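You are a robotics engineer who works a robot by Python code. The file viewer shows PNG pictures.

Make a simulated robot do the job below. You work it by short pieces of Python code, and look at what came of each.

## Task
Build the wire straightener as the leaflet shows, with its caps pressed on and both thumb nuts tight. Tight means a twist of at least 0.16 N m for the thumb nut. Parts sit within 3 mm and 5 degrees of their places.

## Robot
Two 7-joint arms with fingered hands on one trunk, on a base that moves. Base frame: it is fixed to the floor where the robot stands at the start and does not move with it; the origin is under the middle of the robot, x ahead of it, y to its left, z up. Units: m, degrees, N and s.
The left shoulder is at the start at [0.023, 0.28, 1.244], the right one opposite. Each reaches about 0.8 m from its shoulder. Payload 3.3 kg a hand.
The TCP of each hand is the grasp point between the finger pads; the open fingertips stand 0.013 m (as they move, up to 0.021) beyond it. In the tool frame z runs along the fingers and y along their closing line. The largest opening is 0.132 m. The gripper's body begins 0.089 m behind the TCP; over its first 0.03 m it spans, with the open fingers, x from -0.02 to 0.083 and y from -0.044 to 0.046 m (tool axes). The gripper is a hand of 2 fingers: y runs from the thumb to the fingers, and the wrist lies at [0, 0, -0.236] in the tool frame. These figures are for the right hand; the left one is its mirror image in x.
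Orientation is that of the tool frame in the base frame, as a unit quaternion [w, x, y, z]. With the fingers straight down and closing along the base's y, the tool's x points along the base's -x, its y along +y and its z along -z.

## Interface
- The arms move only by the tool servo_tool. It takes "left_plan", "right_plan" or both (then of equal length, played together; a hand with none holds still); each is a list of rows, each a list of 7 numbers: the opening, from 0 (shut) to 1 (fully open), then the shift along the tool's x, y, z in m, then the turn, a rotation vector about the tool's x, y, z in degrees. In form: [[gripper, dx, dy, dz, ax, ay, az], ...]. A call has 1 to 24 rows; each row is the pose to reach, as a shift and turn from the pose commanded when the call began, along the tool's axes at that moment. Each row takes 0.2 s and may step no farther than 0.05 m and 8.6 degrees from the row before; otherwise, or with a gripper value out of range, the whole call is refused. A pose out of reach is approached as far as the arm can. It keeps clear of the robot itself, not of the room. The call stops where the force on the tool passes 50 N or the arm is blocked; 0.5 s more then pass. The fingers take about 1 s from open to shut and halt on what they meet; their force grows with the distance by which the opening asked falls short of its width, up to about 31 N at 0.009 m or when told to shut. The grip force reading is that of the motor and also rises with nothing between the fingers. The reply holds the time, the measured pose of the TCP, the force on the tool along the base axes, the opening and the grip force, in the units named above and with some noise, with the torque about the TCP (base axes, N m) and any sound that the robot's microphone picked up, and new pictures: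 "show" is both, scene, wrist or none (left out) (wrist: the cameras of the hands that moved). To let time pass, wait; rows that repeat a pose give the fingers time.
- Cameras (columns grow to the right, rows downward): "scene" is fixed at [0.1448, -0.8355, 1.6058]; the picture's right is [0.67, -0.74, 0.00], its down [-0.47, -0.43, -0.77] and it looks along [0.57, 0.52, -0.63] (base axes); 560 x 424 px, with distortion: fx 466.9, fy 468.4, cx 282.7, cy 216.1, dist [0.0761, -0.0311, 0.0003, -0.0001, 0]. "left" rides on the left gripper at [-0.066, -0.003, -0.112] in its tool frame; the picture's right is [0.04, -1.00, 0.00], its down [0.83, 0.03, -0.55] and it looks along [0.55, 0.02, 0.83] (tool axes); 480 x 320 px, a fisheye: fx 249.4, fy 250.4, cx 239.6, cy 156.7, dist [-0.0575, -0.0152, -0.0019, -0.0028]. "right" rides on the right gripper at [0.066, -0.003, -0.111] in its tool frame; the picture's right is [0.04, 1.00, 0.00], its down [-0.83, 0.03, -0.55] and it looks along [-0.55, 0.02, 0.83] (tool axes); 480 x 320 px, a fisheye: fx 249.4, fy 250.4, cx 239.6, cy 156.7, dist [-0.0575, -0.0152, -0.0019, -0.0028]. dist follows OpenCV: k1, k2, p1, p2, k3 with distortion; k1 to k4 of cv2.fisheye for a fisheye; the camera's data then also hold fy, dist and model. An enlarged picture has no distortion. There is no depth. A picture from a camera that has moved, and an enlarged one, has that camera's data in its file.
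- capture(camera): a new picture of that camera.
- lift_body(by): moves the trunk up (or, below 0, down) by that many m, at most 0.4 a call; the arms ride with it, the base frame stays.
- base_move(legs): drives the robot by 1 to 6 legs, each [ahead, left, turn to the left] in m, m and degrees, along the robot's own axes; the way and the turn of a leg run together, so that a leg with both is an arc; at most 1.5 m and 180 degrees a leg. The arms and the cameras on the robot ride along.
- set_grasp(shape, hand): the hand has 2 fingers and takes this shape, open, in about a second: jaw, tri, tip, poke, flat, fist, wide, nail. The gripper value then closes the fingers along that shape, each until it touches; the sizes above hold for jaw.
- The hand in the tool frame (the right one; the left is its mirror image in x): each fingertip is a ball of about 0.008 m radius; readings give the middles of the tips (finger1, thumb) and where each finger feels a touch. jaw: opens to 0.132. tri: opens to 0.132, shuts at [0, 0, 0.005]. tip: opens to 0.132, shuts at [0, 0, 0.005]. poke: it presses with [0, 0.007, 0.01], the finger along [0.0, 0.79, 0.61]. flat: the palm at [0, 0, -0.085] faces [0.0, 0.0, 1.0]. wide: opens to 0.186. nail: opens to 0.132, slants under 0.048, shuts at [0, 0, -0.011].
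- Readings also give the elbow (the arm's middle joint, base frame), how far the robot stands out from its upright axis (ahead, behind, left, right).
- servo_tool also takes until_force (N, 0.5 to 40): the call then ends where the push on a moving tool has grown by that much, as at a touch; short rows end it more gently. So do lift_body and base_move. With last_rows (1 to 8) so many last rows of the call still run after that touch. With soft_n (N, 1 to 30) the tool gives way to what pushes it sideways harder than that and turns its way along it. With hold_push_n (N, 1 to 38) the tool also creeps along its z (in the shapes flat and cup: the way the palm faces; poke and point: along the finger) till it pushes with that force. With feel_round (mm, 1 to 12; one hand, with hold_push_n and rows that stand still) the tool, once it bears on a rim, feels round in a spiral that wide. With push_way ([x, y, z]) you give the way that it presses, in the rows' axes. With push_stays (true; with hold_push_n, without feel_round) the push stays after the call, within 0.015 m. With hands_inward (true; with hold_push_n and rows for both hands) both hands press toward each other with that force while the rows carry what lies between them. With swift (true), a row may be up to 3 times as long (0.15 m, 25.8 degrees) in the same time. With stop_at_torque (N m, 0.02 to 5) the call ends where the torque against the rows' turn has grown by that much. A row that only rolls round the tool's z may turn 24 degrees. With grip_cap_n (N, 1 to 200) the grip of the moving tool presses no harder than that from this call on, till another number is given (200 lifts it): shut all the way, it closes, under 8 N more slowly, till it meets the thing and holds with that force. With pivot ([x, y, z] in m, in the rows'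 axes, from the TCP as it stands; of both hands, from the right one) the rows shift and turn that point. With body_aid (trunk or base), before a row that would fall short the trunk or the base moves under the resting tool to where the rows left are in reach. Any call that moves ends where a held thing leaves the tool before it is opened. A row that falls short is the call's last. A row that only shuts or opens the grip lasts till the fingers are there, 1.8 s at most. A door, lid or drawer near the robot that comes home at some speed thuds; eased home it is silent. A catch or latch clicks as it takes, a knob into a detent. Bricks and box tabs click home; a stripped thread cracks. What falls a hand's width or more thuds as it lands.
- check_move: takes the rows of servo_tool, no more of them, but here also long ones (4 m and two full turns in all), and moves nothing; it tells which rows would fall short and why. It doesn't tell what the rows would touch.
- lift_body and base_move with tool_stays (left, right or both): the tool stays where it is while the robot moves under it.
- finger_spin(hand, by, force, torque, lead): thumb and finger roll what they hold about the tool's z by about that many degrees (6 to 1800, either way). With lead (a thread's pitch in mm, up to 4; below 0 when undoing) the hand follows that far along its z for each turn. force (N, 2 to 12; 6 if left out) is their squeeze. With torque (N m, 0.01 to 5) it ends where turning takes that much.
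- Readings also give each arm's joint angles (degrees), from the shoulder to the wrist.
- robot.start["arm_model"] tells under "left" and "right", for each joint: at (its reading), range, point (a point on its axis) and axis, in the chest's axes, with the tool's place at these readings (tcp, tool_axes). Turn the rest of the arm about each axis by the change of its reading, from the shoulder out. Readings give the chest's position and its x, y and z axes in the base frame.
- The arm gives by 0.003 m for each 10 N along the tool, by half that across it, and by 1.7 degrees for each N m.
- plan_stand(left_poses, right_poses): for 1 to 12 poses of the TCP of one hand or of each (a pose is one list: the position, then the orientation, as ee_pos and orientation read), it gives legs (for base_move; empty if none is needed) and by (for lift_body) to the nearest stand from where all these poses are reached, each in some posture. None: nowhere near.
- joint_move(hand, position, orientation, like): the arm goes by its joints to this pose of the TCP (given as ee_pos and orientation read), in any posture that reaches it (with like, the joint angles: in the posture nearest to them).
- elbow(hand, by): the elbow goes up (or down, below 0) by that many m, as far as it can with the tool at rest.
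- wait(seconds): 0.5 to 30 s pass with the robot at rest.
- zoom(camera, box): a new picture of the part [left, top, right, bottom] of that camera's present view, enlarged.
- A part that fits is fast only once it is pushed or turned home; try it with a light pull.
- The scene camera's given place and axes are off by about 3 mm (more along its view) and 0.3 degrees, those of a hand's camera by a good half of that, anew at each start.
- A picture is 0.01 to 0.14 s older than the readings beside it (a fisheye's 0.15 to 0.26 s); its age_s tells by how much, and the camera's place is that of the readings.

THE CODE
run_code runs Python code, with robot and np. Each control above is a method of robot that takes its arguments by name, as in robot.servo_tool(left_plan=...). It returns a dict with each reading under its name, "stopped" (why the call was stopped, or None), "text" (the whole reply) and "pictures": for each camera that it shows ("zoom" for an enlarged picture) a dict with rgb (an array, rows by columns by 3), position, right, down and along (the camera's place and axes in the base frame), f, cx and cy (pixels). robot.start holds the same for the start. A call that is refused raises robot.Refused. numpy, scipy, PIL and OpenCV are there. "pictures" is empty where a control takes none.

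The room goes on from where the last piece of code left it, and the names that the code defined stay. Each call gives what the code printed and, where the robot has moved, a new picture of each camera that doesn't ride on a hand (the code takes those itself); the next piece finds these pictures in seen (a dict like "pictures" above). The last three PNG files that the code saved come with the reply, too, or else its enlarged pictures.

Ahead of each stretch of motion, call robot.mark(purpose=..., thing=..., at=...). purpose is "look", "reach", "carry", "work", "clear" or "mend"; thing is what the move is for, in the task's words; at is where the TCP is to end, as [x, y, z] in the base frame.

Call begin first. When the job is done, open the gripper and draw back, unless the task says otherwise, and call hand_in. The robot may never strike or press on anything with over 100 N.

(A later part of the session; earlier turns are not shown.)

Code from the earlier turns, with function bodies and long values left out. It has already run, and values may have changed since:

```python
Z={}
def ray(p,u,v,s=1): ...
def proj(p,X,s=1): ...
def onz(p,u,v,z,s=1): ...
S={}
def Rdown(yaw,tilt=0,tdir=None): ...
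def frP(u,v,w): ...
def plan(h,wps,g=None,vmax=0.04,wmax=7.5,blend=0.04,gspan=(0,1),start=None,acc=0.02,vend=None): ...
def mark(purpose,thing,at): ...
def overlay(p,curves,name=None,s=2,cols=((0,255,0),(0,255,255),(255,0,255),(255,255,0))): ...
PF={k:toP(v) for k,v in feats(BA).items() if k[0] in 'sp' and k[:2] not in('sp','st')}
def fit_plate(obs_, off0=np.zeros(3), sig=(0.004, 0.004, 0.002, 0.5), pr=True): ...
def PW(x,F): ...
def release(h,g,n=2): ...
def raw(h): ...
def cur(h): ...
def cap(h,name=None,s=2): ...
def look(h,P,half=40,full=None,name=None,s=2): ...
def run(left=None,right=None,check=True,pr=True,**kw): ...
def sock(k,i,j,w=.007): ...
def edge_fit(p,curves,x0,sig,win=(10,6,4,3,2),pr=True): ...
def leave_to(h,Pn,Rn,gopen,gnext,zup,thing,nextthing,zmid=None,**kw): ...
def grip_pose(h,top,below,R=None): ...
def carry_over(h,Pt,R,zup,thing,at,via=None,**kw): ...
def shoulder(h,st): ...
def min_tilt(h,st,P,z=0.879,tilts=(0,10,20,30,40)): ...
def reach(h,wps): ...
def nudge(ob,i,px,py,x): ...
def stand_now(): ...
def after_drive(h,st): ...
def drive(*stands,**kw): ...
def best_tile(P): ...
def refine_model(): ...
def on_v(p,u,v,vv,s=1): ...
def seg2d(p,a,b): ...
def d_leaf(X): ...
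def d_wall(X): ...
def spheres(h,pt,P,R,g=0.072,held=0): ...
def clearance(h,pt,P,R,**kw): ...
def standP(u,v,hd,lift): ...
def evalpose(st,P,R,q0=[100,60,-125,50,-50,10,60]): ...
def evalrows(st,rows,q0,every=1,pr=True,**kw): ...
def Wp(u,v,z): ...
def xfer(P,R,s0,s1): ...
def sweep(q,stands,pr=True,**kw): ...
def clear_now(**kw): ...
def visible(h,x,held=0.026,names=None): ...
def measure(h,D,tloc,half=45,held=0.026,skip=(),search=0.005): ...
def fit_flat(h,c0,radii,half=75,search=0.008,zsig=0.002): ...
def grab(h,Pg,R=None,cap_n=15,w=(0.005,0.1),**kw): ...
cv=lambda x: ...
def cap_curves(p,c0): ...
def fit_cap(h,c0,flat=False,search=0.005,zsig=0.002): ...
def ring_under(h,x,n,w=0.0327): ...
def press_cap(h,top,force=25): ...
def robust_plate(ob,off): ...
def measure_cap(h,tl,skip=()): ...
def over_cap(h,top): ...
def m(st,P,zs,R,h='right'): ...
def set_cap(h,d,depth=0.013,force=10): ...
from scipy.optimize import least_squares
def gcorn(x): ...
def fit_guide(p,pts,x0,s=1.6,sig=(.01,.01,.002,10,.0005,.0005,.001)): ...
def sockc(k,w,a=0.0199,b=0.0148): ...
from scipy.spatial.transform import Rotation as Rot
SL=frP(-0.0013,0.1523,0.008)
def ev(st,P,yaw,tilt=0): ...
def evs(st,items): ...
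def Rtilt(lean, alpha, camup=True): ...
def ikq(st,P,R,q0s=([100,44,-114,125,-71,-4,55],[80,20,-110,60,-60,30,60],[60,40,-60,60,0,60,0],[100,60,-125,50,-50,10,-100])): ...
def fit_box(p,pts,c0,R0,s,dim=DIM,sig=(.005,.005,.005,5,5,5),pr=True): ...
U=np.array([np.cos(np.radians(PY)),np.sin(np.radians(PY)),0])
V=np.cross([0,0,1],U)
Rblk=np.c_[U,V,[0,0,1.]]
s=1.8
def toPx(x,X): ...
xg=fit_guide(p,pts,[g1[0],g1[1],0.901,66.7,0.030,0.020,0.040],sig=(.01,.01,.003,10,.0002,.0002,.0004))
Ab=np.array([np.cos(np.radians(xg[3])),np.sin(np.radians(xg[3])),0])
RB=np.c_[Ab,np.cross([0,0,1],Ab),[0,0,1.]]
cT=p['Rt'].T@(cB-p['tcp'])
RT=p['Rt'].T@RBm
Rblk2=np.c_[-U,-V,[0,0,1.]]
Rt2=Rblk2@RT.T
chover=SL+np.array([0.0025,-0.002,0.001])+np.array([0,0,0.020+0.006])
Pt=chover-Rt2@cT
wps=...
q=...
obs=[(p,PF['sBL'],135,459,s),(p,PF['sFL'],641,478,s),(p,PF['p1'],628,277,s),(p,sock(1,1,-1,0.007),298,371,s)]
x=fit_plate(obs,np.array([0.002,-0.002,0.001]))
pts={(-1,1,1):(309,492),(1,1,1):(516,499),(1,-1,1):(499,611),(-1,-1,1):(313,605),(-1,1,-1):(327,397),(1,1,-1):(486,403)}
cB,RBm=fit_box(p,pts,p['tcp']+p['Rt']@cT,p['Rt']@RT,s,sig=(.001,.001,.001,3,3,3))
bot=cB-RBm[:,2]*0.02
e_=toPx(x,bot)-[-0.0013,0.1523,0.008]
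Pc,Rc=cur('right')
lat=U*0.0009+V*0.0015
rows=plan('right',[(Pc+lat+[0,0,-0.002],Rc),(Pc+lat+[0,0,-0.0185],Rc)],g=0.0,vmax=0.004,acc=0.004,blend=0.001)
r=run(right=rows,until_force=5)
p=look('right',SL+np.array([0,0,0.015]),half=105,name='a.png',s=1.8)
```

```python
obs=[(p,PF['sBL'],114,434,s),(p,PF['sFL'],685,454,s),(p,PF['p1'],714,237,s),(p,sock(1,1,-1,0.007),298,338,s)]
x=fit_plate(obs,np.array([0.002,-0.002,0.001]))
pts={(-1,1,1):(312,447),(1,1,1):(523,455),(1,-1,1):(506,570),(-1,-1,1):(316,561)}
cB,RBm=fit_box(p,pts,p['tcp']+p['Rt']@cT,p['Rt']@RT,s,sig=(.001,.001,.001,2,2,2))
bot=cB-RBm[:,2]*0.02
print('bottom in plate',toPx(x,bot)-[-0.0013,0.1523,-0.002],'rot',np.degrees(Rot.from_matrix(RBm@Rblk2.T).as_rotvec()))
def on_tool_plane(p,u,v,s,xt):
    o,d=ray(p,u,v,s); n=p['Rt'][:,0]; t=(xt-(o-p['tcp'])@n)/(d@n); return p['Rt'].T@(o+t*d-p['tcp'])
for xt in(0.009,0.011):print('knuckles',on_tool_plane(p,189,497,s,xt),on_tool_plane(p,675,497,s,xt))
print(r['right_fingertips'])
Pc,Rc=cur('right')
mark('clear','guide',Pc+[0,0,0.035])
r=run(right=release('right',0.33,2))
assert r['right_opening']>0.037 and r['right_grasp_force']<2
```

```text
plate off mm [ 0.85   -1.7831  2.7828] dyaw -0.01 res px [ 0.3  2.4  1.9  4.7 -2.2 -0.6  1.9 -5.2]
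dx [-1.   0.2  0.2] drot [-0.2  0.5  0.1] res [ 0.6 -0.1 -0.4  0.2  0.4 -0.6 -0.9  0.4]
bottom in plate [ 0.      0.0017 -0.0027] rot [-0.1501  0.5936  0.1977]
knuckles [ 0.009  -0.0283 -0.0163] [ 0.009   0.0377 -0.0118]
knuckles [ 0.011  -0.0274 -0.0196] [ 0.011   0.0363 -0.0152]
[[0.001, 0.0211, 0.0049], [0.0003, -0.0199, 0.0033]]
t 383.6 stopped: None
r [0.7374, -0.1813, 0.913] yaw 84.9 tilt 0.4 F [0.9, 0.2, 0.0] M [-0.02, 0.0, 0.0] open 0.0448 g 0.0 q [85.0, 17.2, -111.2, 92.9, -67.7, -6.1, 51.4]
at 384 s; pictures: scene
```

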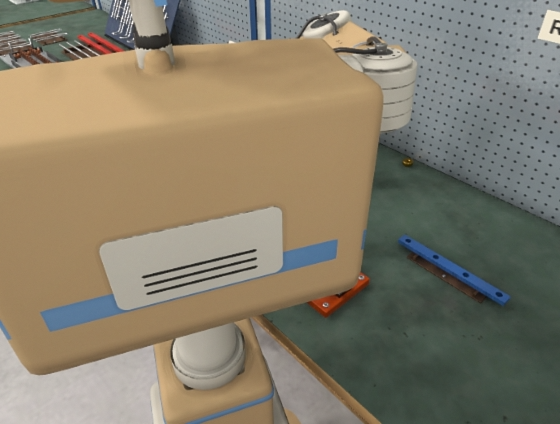

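```python
Pc,Rc=cur('right')
b=S['bar'];Rb=Rdown(84.7)
Ph=np.array([b[0],b[1],0.908])
wps=[(Pc+[0.001,0,0.035],Rc),(Wp(0.09,0.09,0.965),Rb),(np.array([0.89,-0.45,0.955]),Rb),(Ph+[0,0.02,0.02],Rb),(Ph,Rb)]
q=r['right_joint angles']
for P_,R_ in wps:
    e=evalpose(stand_now(),P_,R_,q0=q);q=e[0];print(np.round(P_,3),np.round(q),round(e[1][0],1),e[2:])
rows=plan('right',wps,g=0.33,blend=0.025,vmax=0.045);print(len(rows))
mark('reach','bar',np.array([b[0],b[1],0.887]))
r=run(right=rows)
p=cap('right','a.png',s=2); Z['B0']=p
p=look('right',np.array([b[0],b[1],0.885]),half=120,name='b.png',s=1.8); Z['B1']=p
```

```text
[ 0.737 -0.181  0.949] [  92.   17. -112.   96.  -68.   -1.   55.] 0.0 (np.float64(0.12240250234845201), np.float64(0.34716277658659783), 'fing')
[ 0.817 -0.252  0.965] [  96.   38. -114.  111.  -69.   -4.   47.] 0.0 (np.float64(0.08901254148819235), np.float64(0.27356691828200264), 'fing')
[ 0.89  -0.45   0.955] [  88.   85. -109.  131.  -73.  -15.   20.] 0.0 (np.float64(0.23766443271417953), np.float64(0.2351910359279255), 'wrist')
[ 0.91  -0.602  0.928] [  69.  114. -110.  125.  -51.  -14.  -19.] 0.0 (np.float64(0.3753875679104047), np.float64(0.2492867744124028), 'wrist')
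[ 0.91  -0.622  0.908] [  58.  112. -112.  122.  -38.  -14.  -24.] 0.0 (np.float64(0.39414357478287765), np.float64(0.24741518457323033), 'wrist')
14
t 387.5 stopped: None
r [0.9112, -0.6228, 0.9092] yaw 84.6 tilt 0.1 F [0.5, -0.2, -0.6] M [-0.01, -0.03, 0.0] open 0.0445 g 0.0 q [92.1, 120.7, -127.1, 120.1, -58.7, -17.9, -29.3]
at 387 s; pictures: scene, a.png, b.png
```

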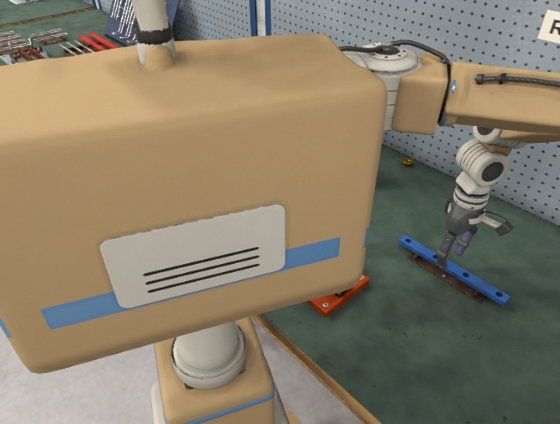

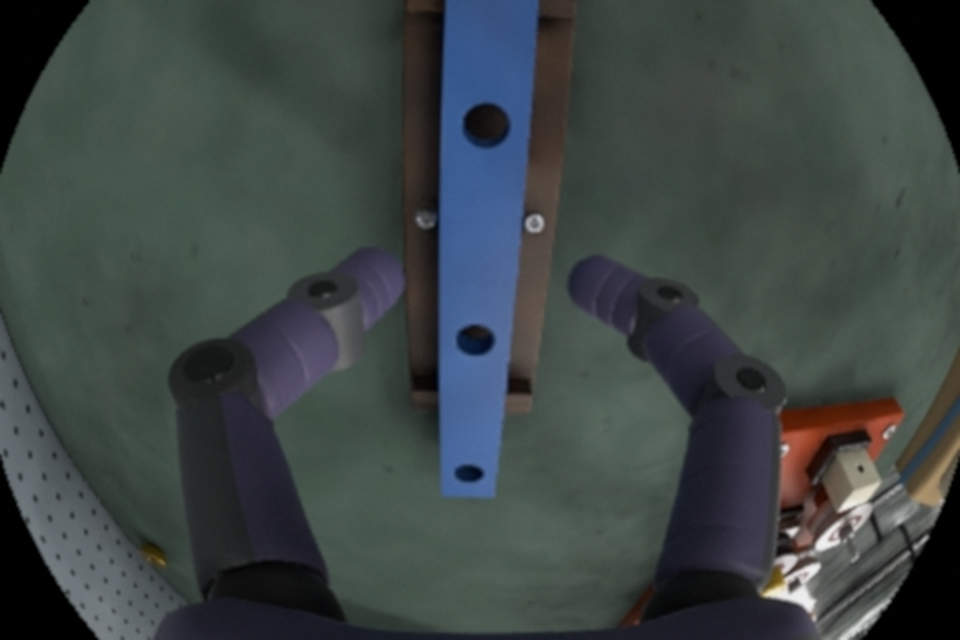

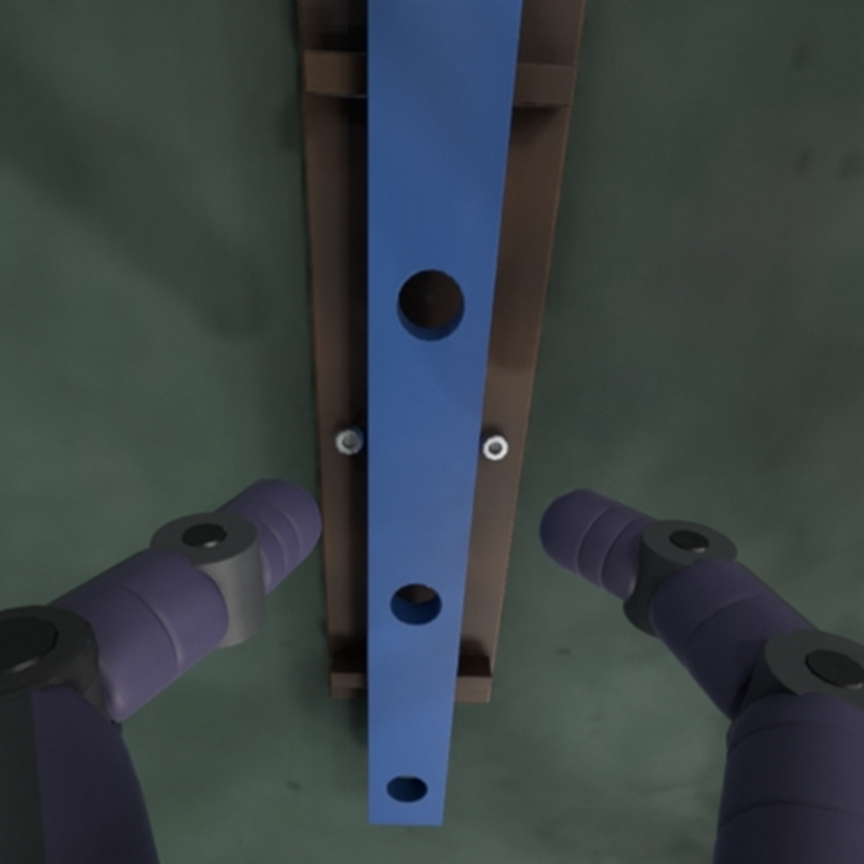

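```python
s=1.8
for zz in (0.883,0.885,0.887):
    hs=[onz(p,u,v,zz,s) for u,v in[(431,305),(416,604),(407,789)]]
    e1,e2=onz(p,369,824,zz,s),onz(p,442,826,zz,s)
    print(zz,np.round(hs,4).tolist(),'pitch',np.linalg.norm(hs[1]-hs[0]),np.linalg.norm(hs[2]-hs[1]),'w',np.linalg.norm(e1-e2),'end',np.linalg.norm((e1+e2)/2-hs[2]),'hole d',np.linalg.norm(onz(p,397,304,zz,s)-onz(p,465,306,zz,s)),'w2',np.linalg.norm(onz(p,368,302,zz,s)-onz(p,492,308,zz,s)))
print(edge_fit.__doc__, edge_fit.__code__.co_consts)
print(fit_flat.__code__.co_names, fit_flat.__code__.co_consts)
```

```text
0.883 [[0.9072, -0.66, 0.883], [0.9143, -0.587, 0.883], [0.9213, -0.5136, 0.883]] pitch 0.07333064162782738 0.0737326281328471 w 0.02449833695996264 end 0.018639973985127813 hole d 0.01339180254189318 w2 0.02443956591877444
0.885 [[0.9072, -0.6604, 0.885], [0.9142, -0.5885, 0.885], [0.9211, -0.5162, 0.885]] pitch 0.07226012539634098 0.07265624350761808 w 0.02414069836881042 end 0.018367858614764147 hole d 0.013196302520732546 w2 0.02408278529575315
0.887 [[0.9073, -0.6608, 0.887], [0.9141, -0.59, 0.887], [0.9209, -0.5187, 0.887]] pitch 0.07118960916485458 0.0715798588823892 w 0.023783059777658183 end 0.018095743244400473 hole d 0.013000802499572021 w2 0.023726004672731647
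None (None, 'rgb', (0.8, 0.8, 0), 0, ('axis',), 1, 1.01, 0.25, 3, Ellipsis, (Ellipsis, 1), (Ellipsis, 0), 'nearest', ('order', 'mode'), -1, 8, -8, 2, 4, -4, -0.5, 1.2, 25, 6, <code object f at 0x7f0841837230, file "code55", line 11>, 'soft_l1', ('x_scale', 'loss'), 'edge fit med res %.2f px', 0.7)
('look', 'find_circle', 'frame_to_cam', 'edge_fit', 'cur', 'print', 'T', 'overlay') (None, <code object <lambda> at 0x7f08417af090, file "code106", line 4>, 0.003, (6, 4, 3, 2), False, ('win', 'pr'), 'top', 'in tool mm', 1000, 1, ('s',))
at 387 s; pictures: none, as the robot has not moved
```

```python
zz=0.8858
hs=[onz(p,u,v,zz,s) for u,v in[(431,305),(416,604),(407,789)]]
cb=(hs[0]+hs[1])/2; yawb=np.degrees(np.arctan2(*(hs[2]-hs[0])[[1,0]])); print(cb,yawb)
Pc,Rc=cur('right'); print(Pc,p['tcp'])
Pg=np.array([cb[0],cb[1],0.8868])+(Pc-p['tcp'])*0.5
mark('reach','bar',Pg)
r=run(right=plan('right',[(Pg+[0,0,0.012],Rdown(yawb)),(Pg,Rdown(yawb))],g=0.28,vmax=0.012,acc=0.008,blend=0.004))
p=look('right',np.array([cb[0],cb[1],0.885]),half=120,name='b.png',s=1.8); Z['B2']=p
```

```text
[ 0.9107 -0.6248  0.8858] 84.51494728585314
[ 0.9106 -0.6224  0.9087] [ 0.9106 -0.6224  0.9087]
t 388.6 stopped: None
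r [0.9098, -0.6246, 0.8858] yaw 84.2 tilt 0.3 F [0.9, -0.7, 0.3] M [0.02, 0.04, -0.01] open 0.0367 g 0.1 q [94.2, 119.1, -134.7, 116.5, -52.3, -19.1, -31.8]
at 389 s; pictures: scene, b.png
```

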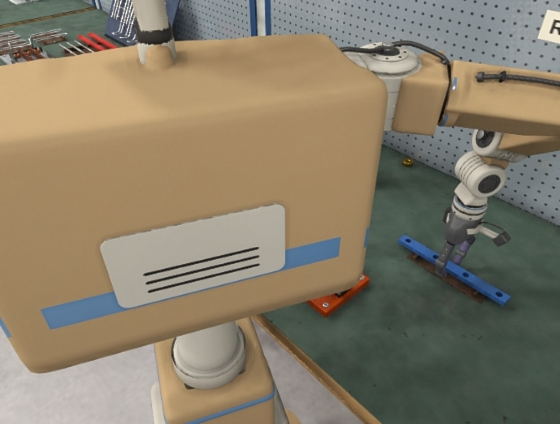

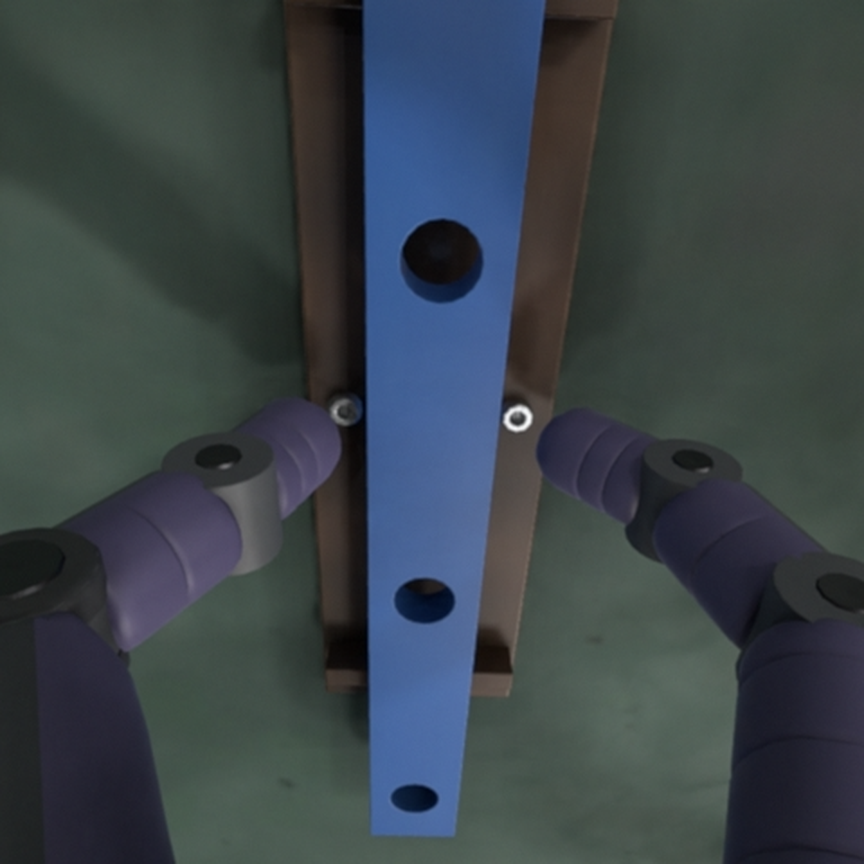

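```python
BP={'h1':np.array([0,0.1077,0]),'h2':np.array([0,0.0359,0]),'h3':np.array([0,-0.0359,0]),'h4':np.array([0,-0.1077,0]),'eB':np.array([0.012,0.1259,0]),'eF':np.array([-0.012,0.1259,0])}
def barcurves(c,R):
    cs=[np.array([c+R@(BP[k]+0.00655*np.array([np.cos(a),np.sin(a),0])) for a in np.linspace(0,2*np.pi,40)]) for k in('h1','h2','h3')]
    cs+=[np.array([c+R@np.array([i*0.012,t,0]) for t in np.r_[np.linspace(-0.075,-0.015,15)]]) for i in(-1,1)]
    cs+=[np.array([c+R@np.array([i*0.012,t,0]) for t in np.r_[np.linspace(0.02,0.124,25)]]) for i in(-1,1)]
    cs+=[np.array([c+R@np.array([t,0.1259,0]) for t in np.linspace(-0.011,0.011,8)])]
    return cs
def fit_bar(p,pts,c0,R0,s,sig=(.005,.005,.005,3,0.5,3),edge=True,name='b.png'):
    def pose(x): return c0+x[:3], R0@Rot.from_rotvec(np.radians(x[3:])).as_matrix()
    x=np.zeros(6)
    if pts:
        def f(x):
            c,R=pose(x);r=[]
            for k,uv in pts.items(): r+=list((np.array(proj(p,c+R@BP[k],s)).ravel()-np.array(uv))/1.5)
            return np.r_[r,x/np.array(sig)]
        r=least_squares(f,x,x_scale=sig);x=r.x;print('pts',np.round(x[:3]*1000,1),np.round(x[3:],2),np.round(r.fun[:-6],1))
    if edge:
        x=edge_fit(p,lambda x:barcurves(*pose(x)),x,np.array(sig),win=(4,3,2,2));print('edge',np.round(x[:3]*1000,1),np.round(x[3:],2))
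    c,R=pose(x)
    if name: overlay(p,barcurves(c,R),name,s=s)
    return c,R
def Rzd(a): return Rot.from_euler('z',a,degrees=True).as_matrix()
cB,RBm=fit_bar(p,{'h3':(441.5,260),'h2':(424.5,600),'h1':(414.5,798),'eB':(372,835),'eF':(455,836)},cb,Rzd(yawb-90),s)
print('bar top centre in tool',p['Rt'].T@(cB-p['tcp']), np.round(p['Rt'].T@RBm,4))
```

```text
pts [ 0.  -0.2 -0.1] [ 0.15 -0.07 -0.11] [-0.1  0.   0.2  0.   0.4 -0.1 -0.5 -0.3  0.1  0.3]
edge fit med res 0.24 px
edge [ 0.2  0.2 -0.3] [ 0.16 -0.12 -0.17]
bar top centre in tool [-0.0002 -0.0004  0.001 ] [[ 0.0014 -1.      0.0022]
 [-1.     -0.0014  0.0007]
 [-0.0007 -0.0022 -1.    ]]
at 389 s; pictures: b.png
```

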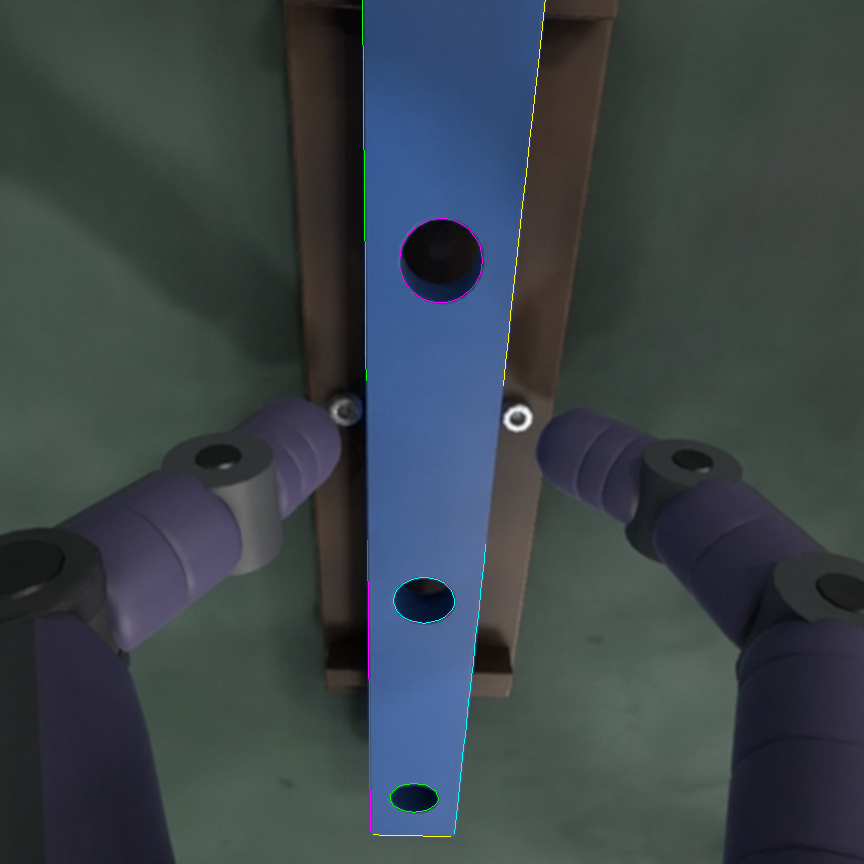

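```python
r=run(right=release('right',0.0,2),grip_cap_n=30)
assert 0.018<r['right_opening']<0.026
print(r['right_fingertips'],r['chest position'],r['trunk travel left (down, up)'],stand_now())
p=look('right',np.array([cb[0],cb[1],0.885]),half=120,name='b.png',s=1.8); Z['B3']=p
cB,RBm=fit_bar(p,None,cB,RBm,s)
cT=p['Rt'].T@(cB-p['tcp']);RT=p['Rt'].T@RBm
print('bar top centre in tool',cT,np.round(RT,4))
BM=frP(-0.0264,0,0.078)
st=stand_now()
for nm,st2 in [('now',st),('up4',(st[0],st[1],st[2],st[3]+0.04)),('back4',standP(-0.305,-0.155,61,st[3])),('back6',standP(-0.30,-0.18,61,st[3]))]:
    q=[87,18,-110,96,-69,-5,54]
    for w in(0.08,0.045):
        e=evalpose(st2,frP(-0.0264,0,w),Rdown(84.6),q0=q);print(nm,w,np.round(e[0]),round(e[1][0],1))
```

```text
t 390.0 stopped: None
r [0.9101, -0.6246, 0.8855] yaw 84.2 tilt 0.2 F [-0.5, 0.0, 0.3] M [0.02, -0.02, 0.0] open 0.0193 g 29.9 q [94.3, 119.2, -134.8, 116.5, -52.2, -19.1, -31.9]
[[-0.0004, 0.0159, 0.0046], [0.001, -0.0172, 0.0038]] [0.416, -0.417, 1.3407] [-0.623, 0.138] (0.4104, -0.423, 60.8, 0.09799999999999998)
edge fit med res 0.24 px
edge [-1.3  0.   1.3] [-0.28 -0.01  0.19]
bar top centre in tool [-0.      0.0008 -0.0006] [[-0.0031 -1.     -0.0036]
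 [-1.      0.0031  0.0004]
 [-0.0004  0.0036 -1.    ]]
now 0.08 [  93.   22. -118.  138.  -69.  -19.   88.] 0.0
now 0.045 [  85.   23. -119.  133.  -70.  -24.   82.] 0.0
up4 0.08 [  84.   23. -119.  132.  -70.  -25.   81.] 0.0
up4 0.045 [  76.   25. -118.  125.  -69.  -30.   74.] 0.0
back4 0.08 [  93.   23. -116.  130.  -69.  -14.   80.] 0.0
back4 0.045 [  86.   24. -116.  125.  -69.  -19.   75.] 0.0
back6 0.08 [  94.   21. -115.  124.  -69.  -11.   77.] 0.0
back6 0.045 [  87.   21. -115.  119.  -68.  -16.   72.] 0.0
at 390 s; pictures: scene, b.png
```

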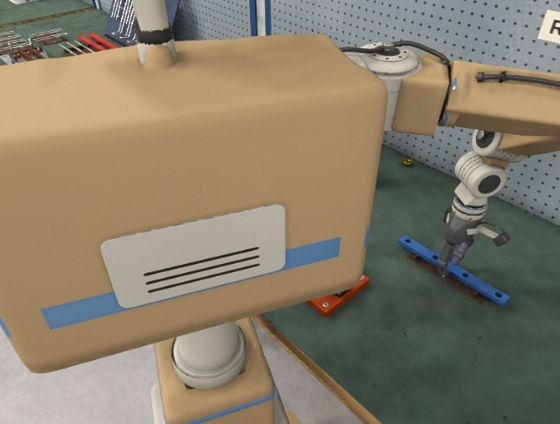

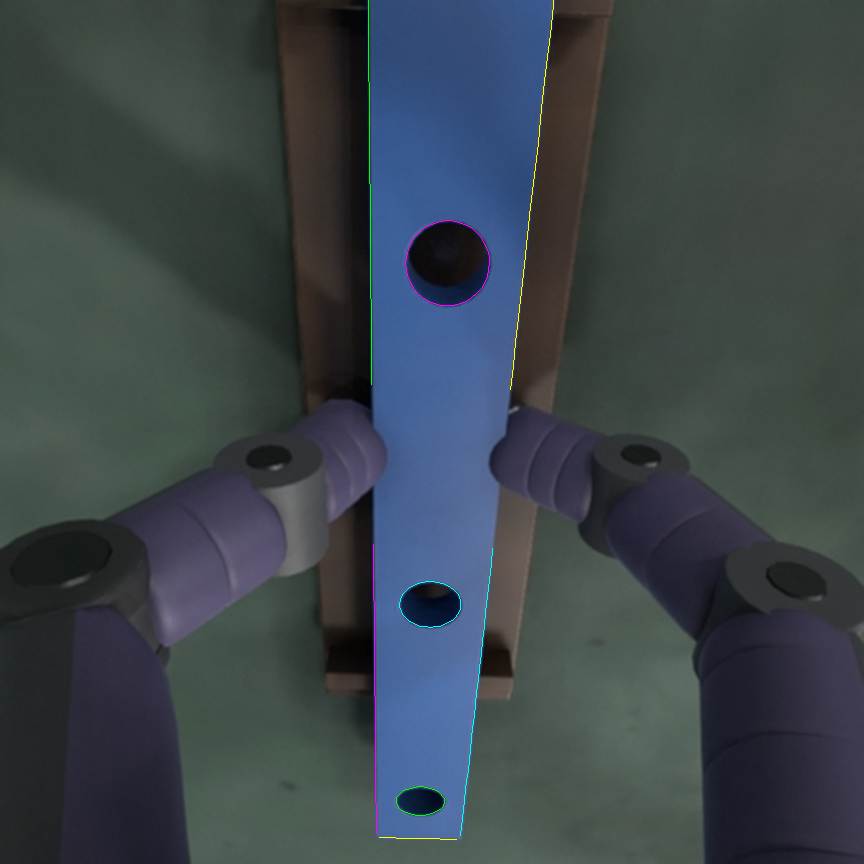

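```python
Rt2=Rblk@RT.T
BMt=frP(-0.0264,0,0.060+0.006+0.010)+np.array([0.002,-0.002,0.002])
Pt=BMt-Rt2@cT;print(Pt)
Pc,Rc=cur('right')
wps=[(Pc+[0,0,0.03],Rc),(np.array([0.90,-0.47,0.945]),Rt2),(Wp(0.12,0.0,0.965),Rt2),(Wp(0.04,0.005,0.965),Rt2),(Pt+[0.01,0,0.004],Rt2),(Pt,Rt2)]
q=r['right_joint angles']
for P_,R_ in wps:
    e=evalpose(stand_now(),P_,R_,q0=q);q=e[0];print(np.round(P_,3),np.round(q),round(e[1][0],1))
rows=plan('right',wps,g=0.0,blend=0.025,vmax=0.035,acc=0.012);print(len(rows))
mark('carry','bar',Pt-[0,0,0.032])
r=run(right=rows)
print(r['right_wrist_force'])
p=cap('right','a.png',s=2)
p=look('right',frP(-0.0264,0.0,0.06),half=135,name='b.png',s=1.8); Z['B4']=p
```

```text
[ 0.6958 -0.3327  0.9582]
[ 0.91  -0.625  0.916] [  76.  116. -120.  121.  -48.  -15.  -26.] 0.0
[ 0.9   -0.47   0.945] [ 72.  89. -98. 128. -68. -16.  12.] 0.0
[ 0.839 -0.344  0.965] [  88.   58. -106.  127.  -76.  -13.   44.] 0.0
[ 0.76  -0.332  0.965] [  93.   40. -115.  135.  -72.  -16.   68.] 0.0
[ 0.706 -0.333  0.962] [  94.   26. -119.  139.  -69.  -19.   85.] 0.0
[ 0.696 -0.333  0.958] [  94.   23. -120.  139.  -68.  -20.   88.] 0.0
16
t 394.2 stopped: None
r [0.6949, -0.3337, 0.9584] yaw 84.7 tilt 0.3 F [0.1, -0.7, -2.3] M [0.0, 0.0, -0.01] open 0.0198 g 30.4 q [90.3, 23.0, -116.4, 139.9, -72.3, -20.3, 90.0]
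[0.1, -0.7, -2.3]
at 394 s; pictures: scene, a.png, b.png
```

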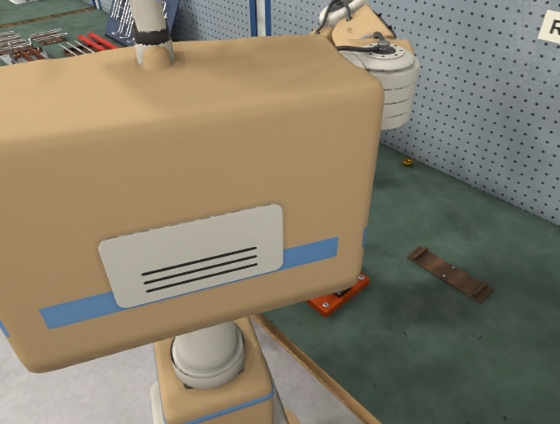

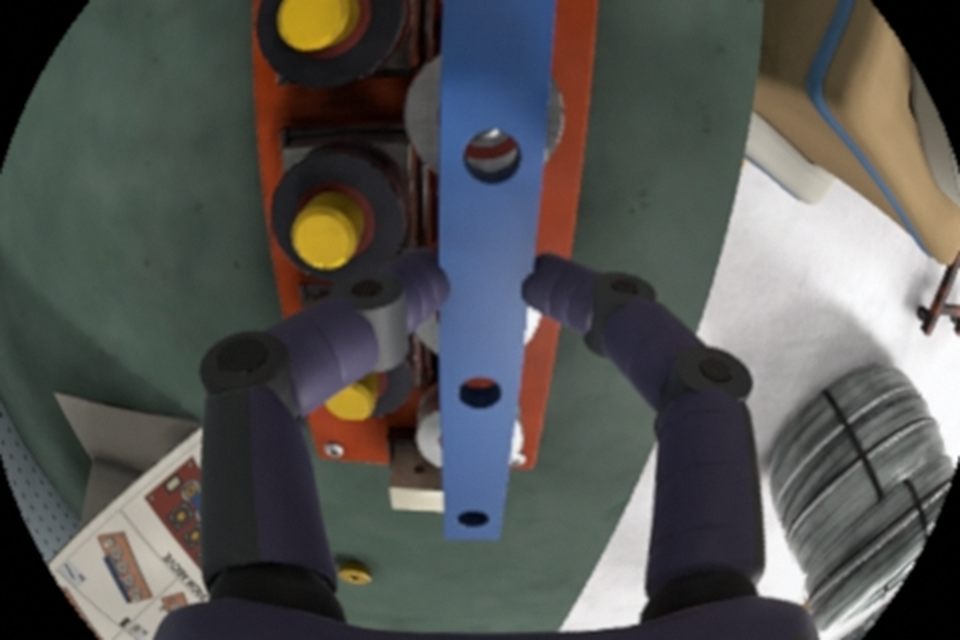

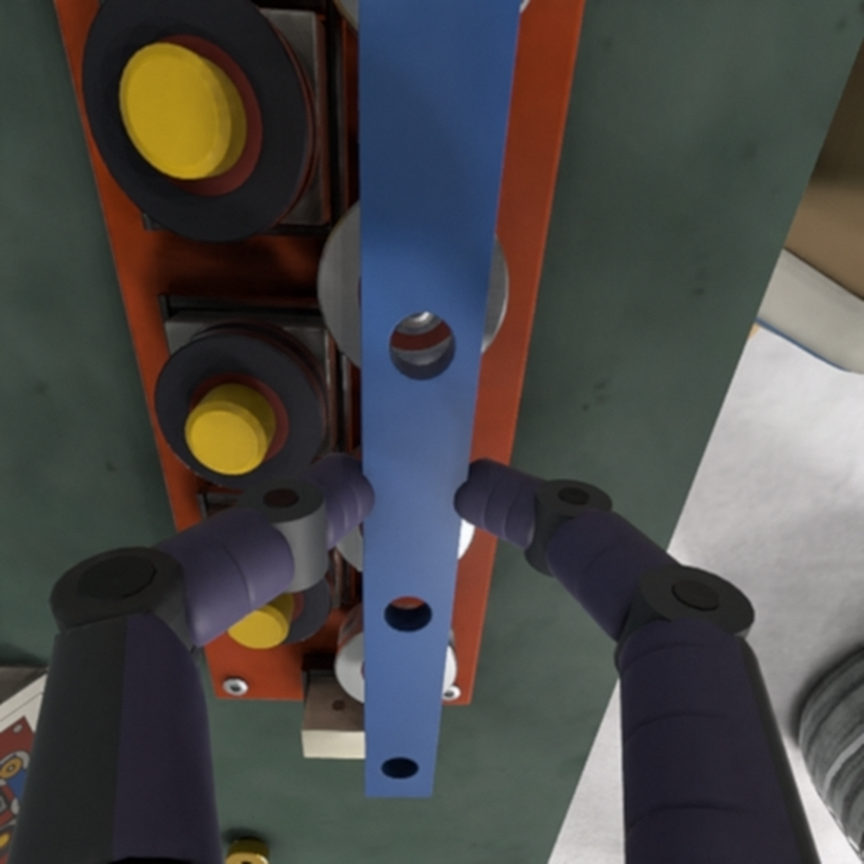

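```python
s=1.8
cB,RBm=fit_bar(p,{'h3':(422,345),'h2':(408,614),'h1':(400,768),'eB':(366,797),'eF':(433,798)},p['tcp']+p['Rt']@cT,p['Rt']@RT,s,name=None)
print('in tool',p['Rt'].T@(cB-p['tcp']))
obs=[(p,PF['sBL'],235,686,s),(p,PF['sFL'],450,693,s),(p,np.array([0.066,0.174,-0.002]),215,697,s),(p,np.array([-0.066,0.174,-0.002]),470,704,s),(p,np.array([0.0234,-0.0712,0.048]),175,110,s),(p,np.array([0.0237,0.0004,0.048]),226,436,s)]
x=fit_plate(obs,np.array([0.002,-0.002,0.002]))
def arcP(c,r,a0,a1,n=14): return np.array([np.array(c)+r*np.array([np.cos(a),np.sin(a),0]) for a in np.radians(np.linspace(a0,a1,n))])
def lineP(a,b,n=20): return np.linspace(np.array(a,float),np.array(b,float),n)
def platecurves(y):
    x=y[:4];r=y[4];w=y[5]
    cs=[lineP([-0.066,-0.09,-0.002],[-0.066,0.03,-0.002]),lineP([-0.066,0.08,-0.002],[-0.066,0.17,-0.002],10),lineP([0.066,-0.09,-0.002],[0.066,0.06,-0.002]),lineP([0.06,0.174,-0.002],[0.025,0.174,-0.002],8),
        arcP([-0.0265,-0.0359,w],r,-50,45),arcP([-0.0265,-0.0359,w],r,145,215),arcP([-0.0265,0.0359,w],r,150,200,8),arcP([-0.0265,0.0359,w],r,10,45,6),arcP([-0.0265,0.1077,w],r,0,40,8),arcP([-0.0265,0.1077,w],r,150,200,8)]
    return [np.array([PW(x,F) for F in c]) for c in cs]
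y0=np.r_[x,0.02,0.034]
overlay(p,platecurves(y0)+barcurves(cB,RBm)[:3],'a.png',s=s)
y=edge_fit(p,platecurves,y0,np.array([.002,.002,.0005,.3,.001,.001]),win=(4,3,2,2));print(y)
overlay(p,platecurves(y)+barcurves(cB,RBm)[:3],'b.png',s=s)
for xx in(x,y[:4]):
    print([np.round((toPx(xx,cB+RBm@BP[k])-[-0.0264,BP[k][1],0.07])*1000,1).tolist() for k in('h1','h2','h3','h4')])
```

```text
pts [-0.3 -0.3  0.4] [-0.29 -0.02  0.12] [-0.1 -0.   0.2 -0.   0.4  0.2 -0.  -0.1 -0.5  0.1]
edge fit med res 0.24 px
edge [-0.1  0.3 -0.1] [-0.35 -0.07 -0.04]
in tool [-0.0004  0.0009 -0.0005]
plate off mm [ 2.4887 -4.4139  1.6406] dyaw -0.09 res px [ 0.2  0.2 -1.2 -1.3  2.4  1.1 -1.2  0.9  0.6 -0.5 -1.   0.3]
edge fit med res 0.32 px
[ 0.0022 -0.0062  0.0035 -0.2692  0.0187  0.0406]
[[-1.6, 2.0, 5.8], [-1.4, 2.0, 6.2], [-1.3, 2.0, 6.6], [-1.1, 2.0, 7.0]]
[[-1.9, 3.7, 3.9], [-1.5, 3.7, 4.3], [-1.1, 3.7, 4.7], [-0.6, 3.7, 5.1]]
at 394 s; pictures: a.png, b.png
```

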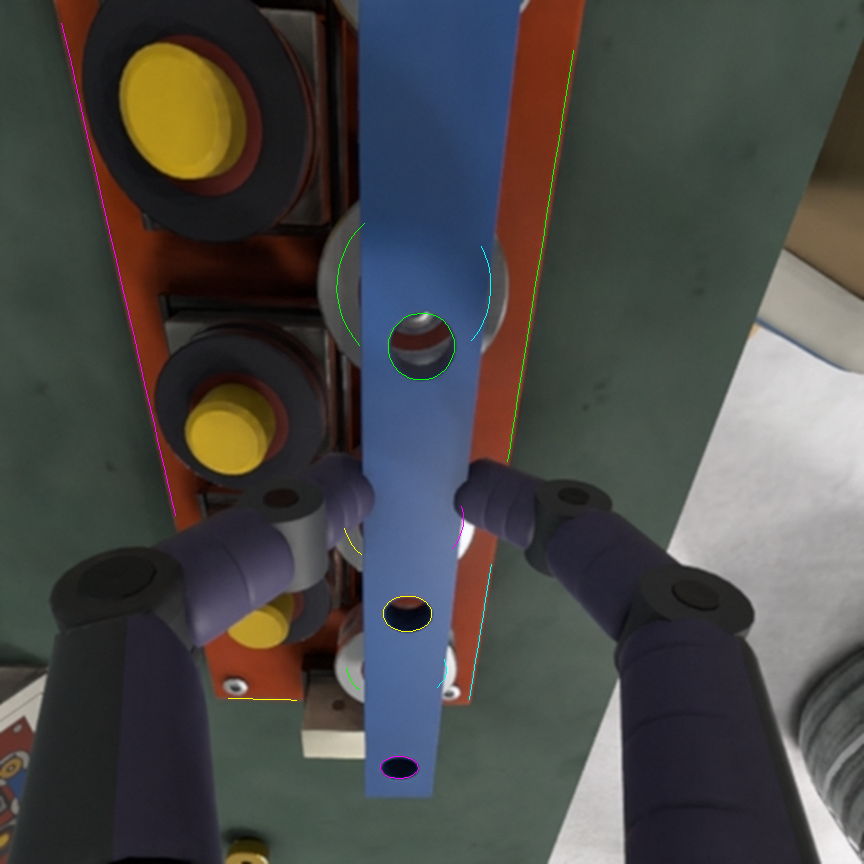

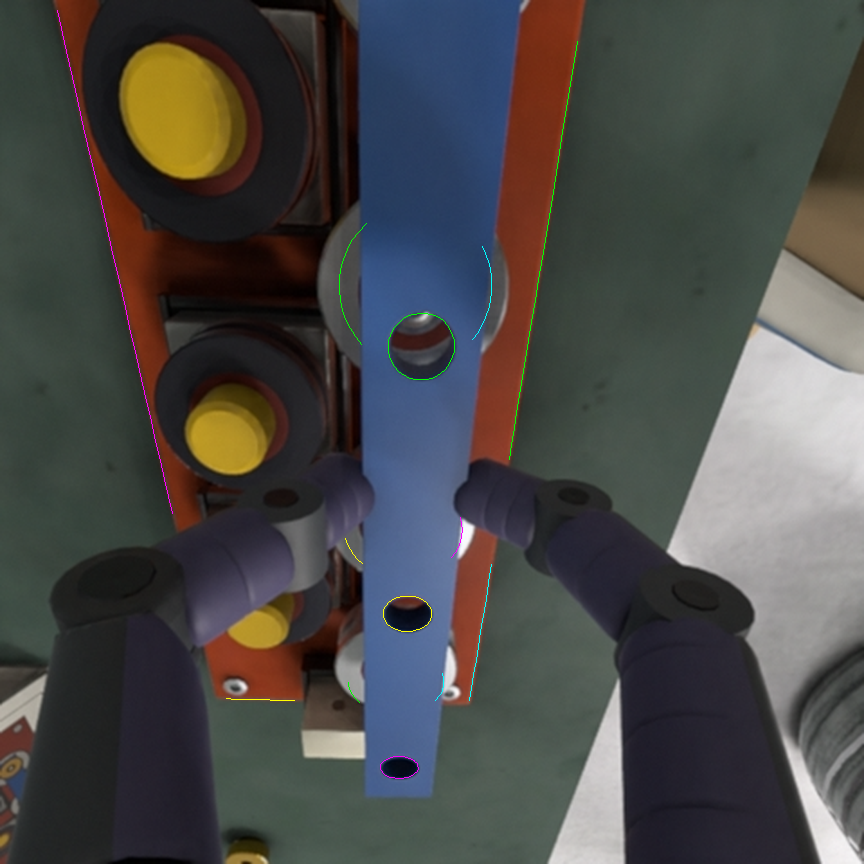

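```python
def platecurves(y):
    x=y[:4];r=y[4];w=y[5];hw=y[6];rc=y[7]
    cs=[lineP([-hw,-0.09,-0.002],[-hw,0.03,-0.002]),lineP([-hw,0.08,-0.002],[-hw,0.17,-0.002],10),lineP([hw,-0.09,-0.002],[hw,0.06,-0.002]),lineP([0.06,0.108+hw,-0.002],[0.025,0.108+hw,-0.002],8),
        arcP([-0.0265,-0.0359,w],r,-52,52),arcP([-0.0265,-0.0359,w],r,145,220),arcP([-0.0265,0.0359,w],r,140,190,8),arcP([-0.0265,0.0359,w],r,10,50,6),arcP([-0.0265,0.1077,w],r,-10,50,8),arcP([-0.0265,0.1077,w],r,140,190,8)]
    return [np.array([PW(x,F) for F in c]) for c in cs]
y0=np.r_[x,0.0245,0.034,0.067,0.01]
y=edge_fit(p,platecurves,y0,np.array([.002,.002,.0005,.3,.001,.0005,.0005,.001]),win=(4,3,2,2));print(y)
overlay(p,platecurves(y)+barcurves(cB,RBm)[:3],'b.png',s=s)
for xx in(x,y[:4]):
    print([np.round((toPx(xx,cB+RBm@BP[k])-[-0.0264,BP[k][1],0.07])*1000,1).tolist() for k in('h1','h2','h3','h4')])
```

```text
edge fit med res 0.25 px
[ 0.0027 -0.0041  0.0012 -0.2501  0.0248  0.0342  0.067   0.01  ]
[[-1.6, 2.0, 5.8], [-1.4, 2.0, 6.2], [-1.3, 2.0, 6.6], [-1.1, 2.0, 7.0]]
[[-2.1, 1.6, 6.3], [-1.8, 1.6, 6.7], [-1.4, 1.6, 7.0], [-1.0, 1.6, 7.4]]
at 394 s; pictures: b.png
```

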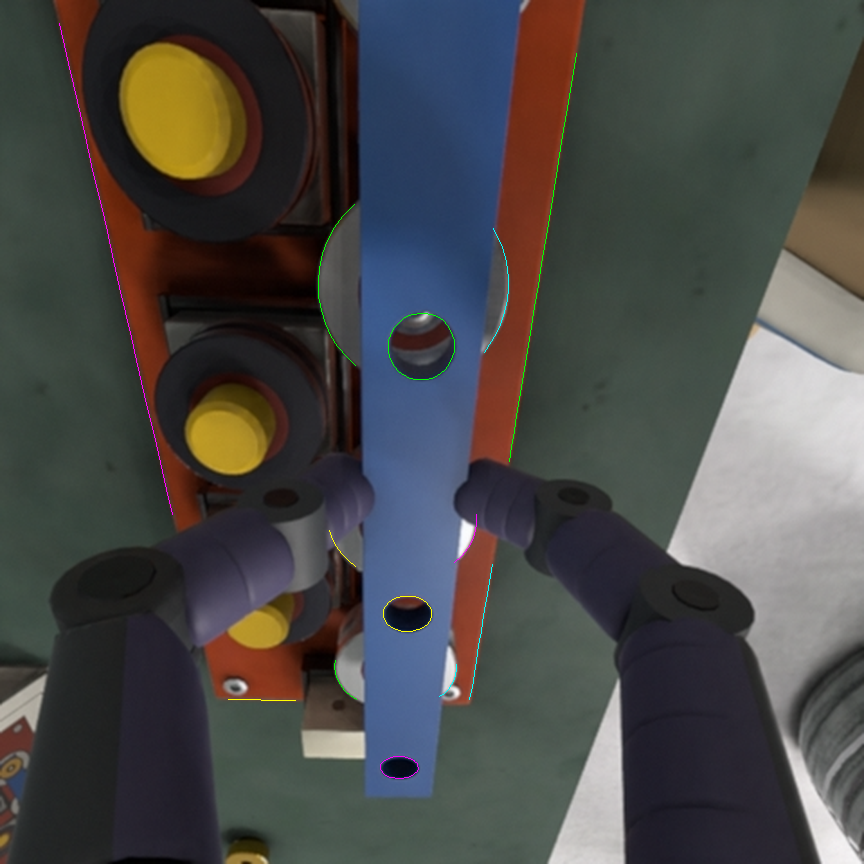

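```python
Pc,Rc=cur('right')
lat=U*0.0016-V*0.0017
Rn=Rzd(-0.25)@Rot.from_rotvec(U*np.radians(0.2)).as_matrix()@Rc
rows=plan('right',[(Pc+lat+[0,0,-0.003],Rn),(Pc+lat+[0,0,-0.018],Rn)],g=0.0,vmax=0.004,acc=0.004,blend=0.001)
r=run(right=rows,until_force=3)
print('went',(raw('right')[0]-Pc)*1000)
p=look('right',frP(-0.0264,0.0,0.05),half=135,name='b.png',s=1.8); Z['B5']=p
def meas_bar(p,y):
    cB,RBm=fit_bar(p,None,p['tcp']+p['Rt']@cT,p['Rt']@RT,s,name=None)
    y=edge_fit(p,platecurves,y,np.array([.002,.002,.002,.3,.0001,.0002,.0001,.001]),win=(10,6,4,3,2,2));print(np.round(y,4))
    overlay(p,platecurves(y)+barcurves(cB,RBm)[:3],'b.png',s=s)
    E=np.array([(toPx(y[:4],cB+RBm@BP[k])-[-0.0264,BP[k][1],0.010]) for k in('h1','h2','h3','h4')]);print('hole err, bottom w',np.round(E*1000,1).tolist())
    return y,E,cB,RBm
y,E,cB,RBm=meas_bar(p,y)
```

```text
t 395.8 stopped: None
r [0.6973, -0.3351, 0.9398] yaw 84.2 tilt 0.3 F [-0.4, 1.3, -1.5] M [0.0, -0.03, -0.02] open 0.0198 g 29.8 q [87.0, 23.6, -117.9, 137.3, -71.6, -23.6, 87.3]
went [  2.0363  -1.8135 -18.5295]
edge fit med res 0.25 px
edge [-0.1  0.3 -0.2] [-0.05 -0.11 -0.04]
edge fit med res 0.25 px
[ 0.002  -0.0019  0.0004 -0.0322  0.0248  0.0342  0.067   0.01  ]
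hole err, bottom w [[1.5, -2.1, 49.6], [1.3, -2.1, 49.4], [1.1, -2.1, 49.3], [0.8, -2.1, 49.1]]
at 396 s; pictures: scene, b.png
```

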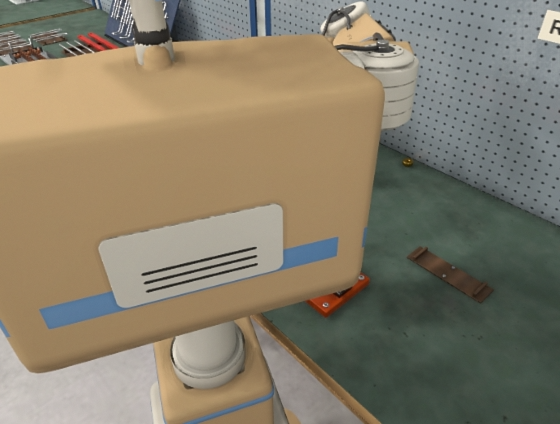

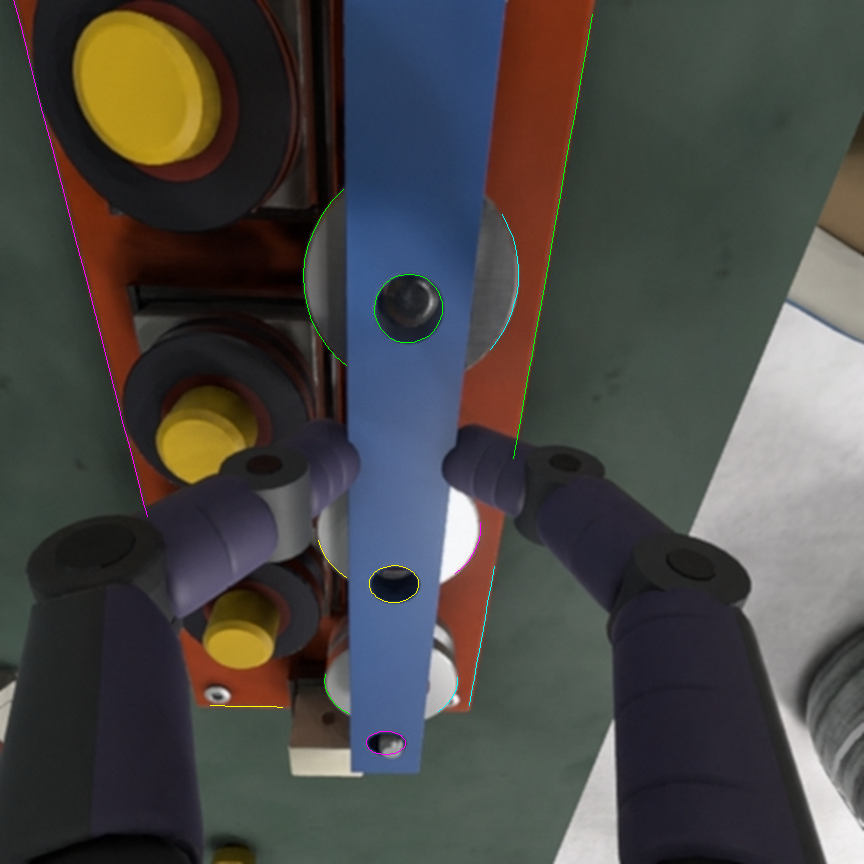

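```python
Pc,Rc=cur('right')
lat=-U*0.0011+V*0.0019
Rn=Rzd(0.15)@Rc
r=run(right=plan('right',[(Pc+lat+[0,0,-0.003],Rn)],g=0.0),until_force=4)
print('went',(raw('right')[0]-Pc)*1000)
p=look('right',frP(-0.0264,0.0,0.05),half=135,name='b.png',s=1.8); Z['B6']=p
y,E,cB,RBm=meas_bar(p,y)
```

```text
t 396.4 stopped: None
r [0.6957, -0.334, 0.9375] yaw 84.2 tilt 0.3 F [-0.1, -0.7, -2.2] M [0.01, -0.01, 0.0] open 0.0198 g 29.5 q [86.5, 23.4, -117.9, 136.3, -71.3, -23.7, 86.6]
went [-1.1783  1.1201 -2.6707]
edge fit med res 0.24 px
edge [-0.1  0.2  0. ] [-0.37 -0.1  -0.05]
edge fit med res 0.25 px
[ 0.0013 -0.0014 -0.0007  0.0958  0.0248  0.0343  0.067   0.01  ]
hole err, bottom w [[1.2, -1.0, 47.4], [0.9, -1.0, 47.7], [0.6, -1.0, 47.9], [0.2, -1.0, 48.2]]
at 396 s; pictures: scene, b.png
```

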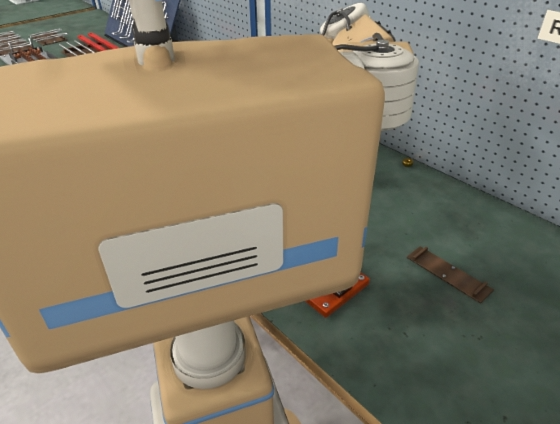

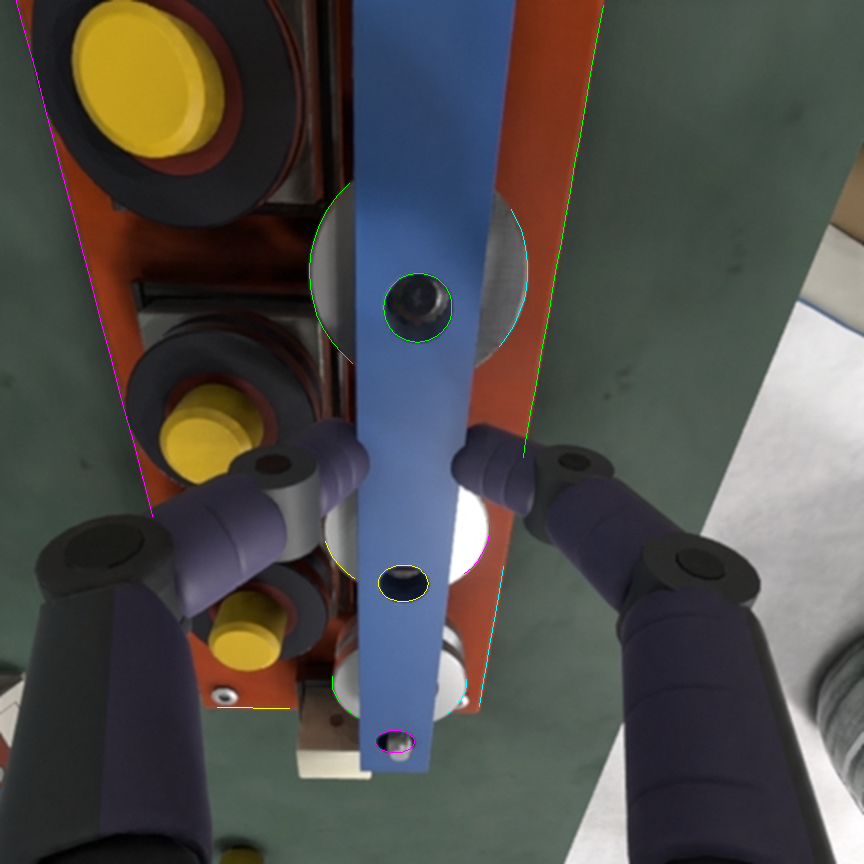

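```python
Pc,Rc=cur('right')
lat=-U*0.0007+V*0.0009
Rn=Rzd(0.22)@Rc
rows=plan('right',[(Pc+lat+[0,0,-0.0015],Rn),(Pc+lat+[0,0,-0.0115],Rn)],g=0.0,vmax=0.003,acc=0.003,blend=0.001)
r=run(right=rows,until_force=4)
print('went',(raw('right')[0]-Pc)*1000)
p=look('right',frP(-0.0264,0.0,0.045),half=135,name='b.png',s=1.8); Z['B7']=p
y,E,cB,RBm=meas_bar(p,y)
```

```text
t 397.7 stopped: None
r [0.6959, -0.3336, 0.9252] yaw 84.6 tilt 0.2 F [-0.2, -1.7, -0.4] M [0.0, 0.02, 0.01] open 0.0199 g 30.2 q [84.6, 23.6, -118.5, 134.1, -70.5, -25.1, 83.7]
went [  0.0173  -0.2121 -12.0695]
edge fit med res 0.24 px
edge [-0.2  0.2 -0. ] [-0.23 -0.08 -0.33]
edge fit med res 0.26 px
[ 0.0011 -0.0032 -0.0013 -0.1822  0.0247  0.0343  0.067   0.01  ]
hole err, bottom w [[0.3, 1.2, 36.3], [0.2, 1.2, 36.5], [0.2, 1.2, 36.7], [0.1, 1.2, 36.9]]
at 398 s; pictures: scene, b.png
```

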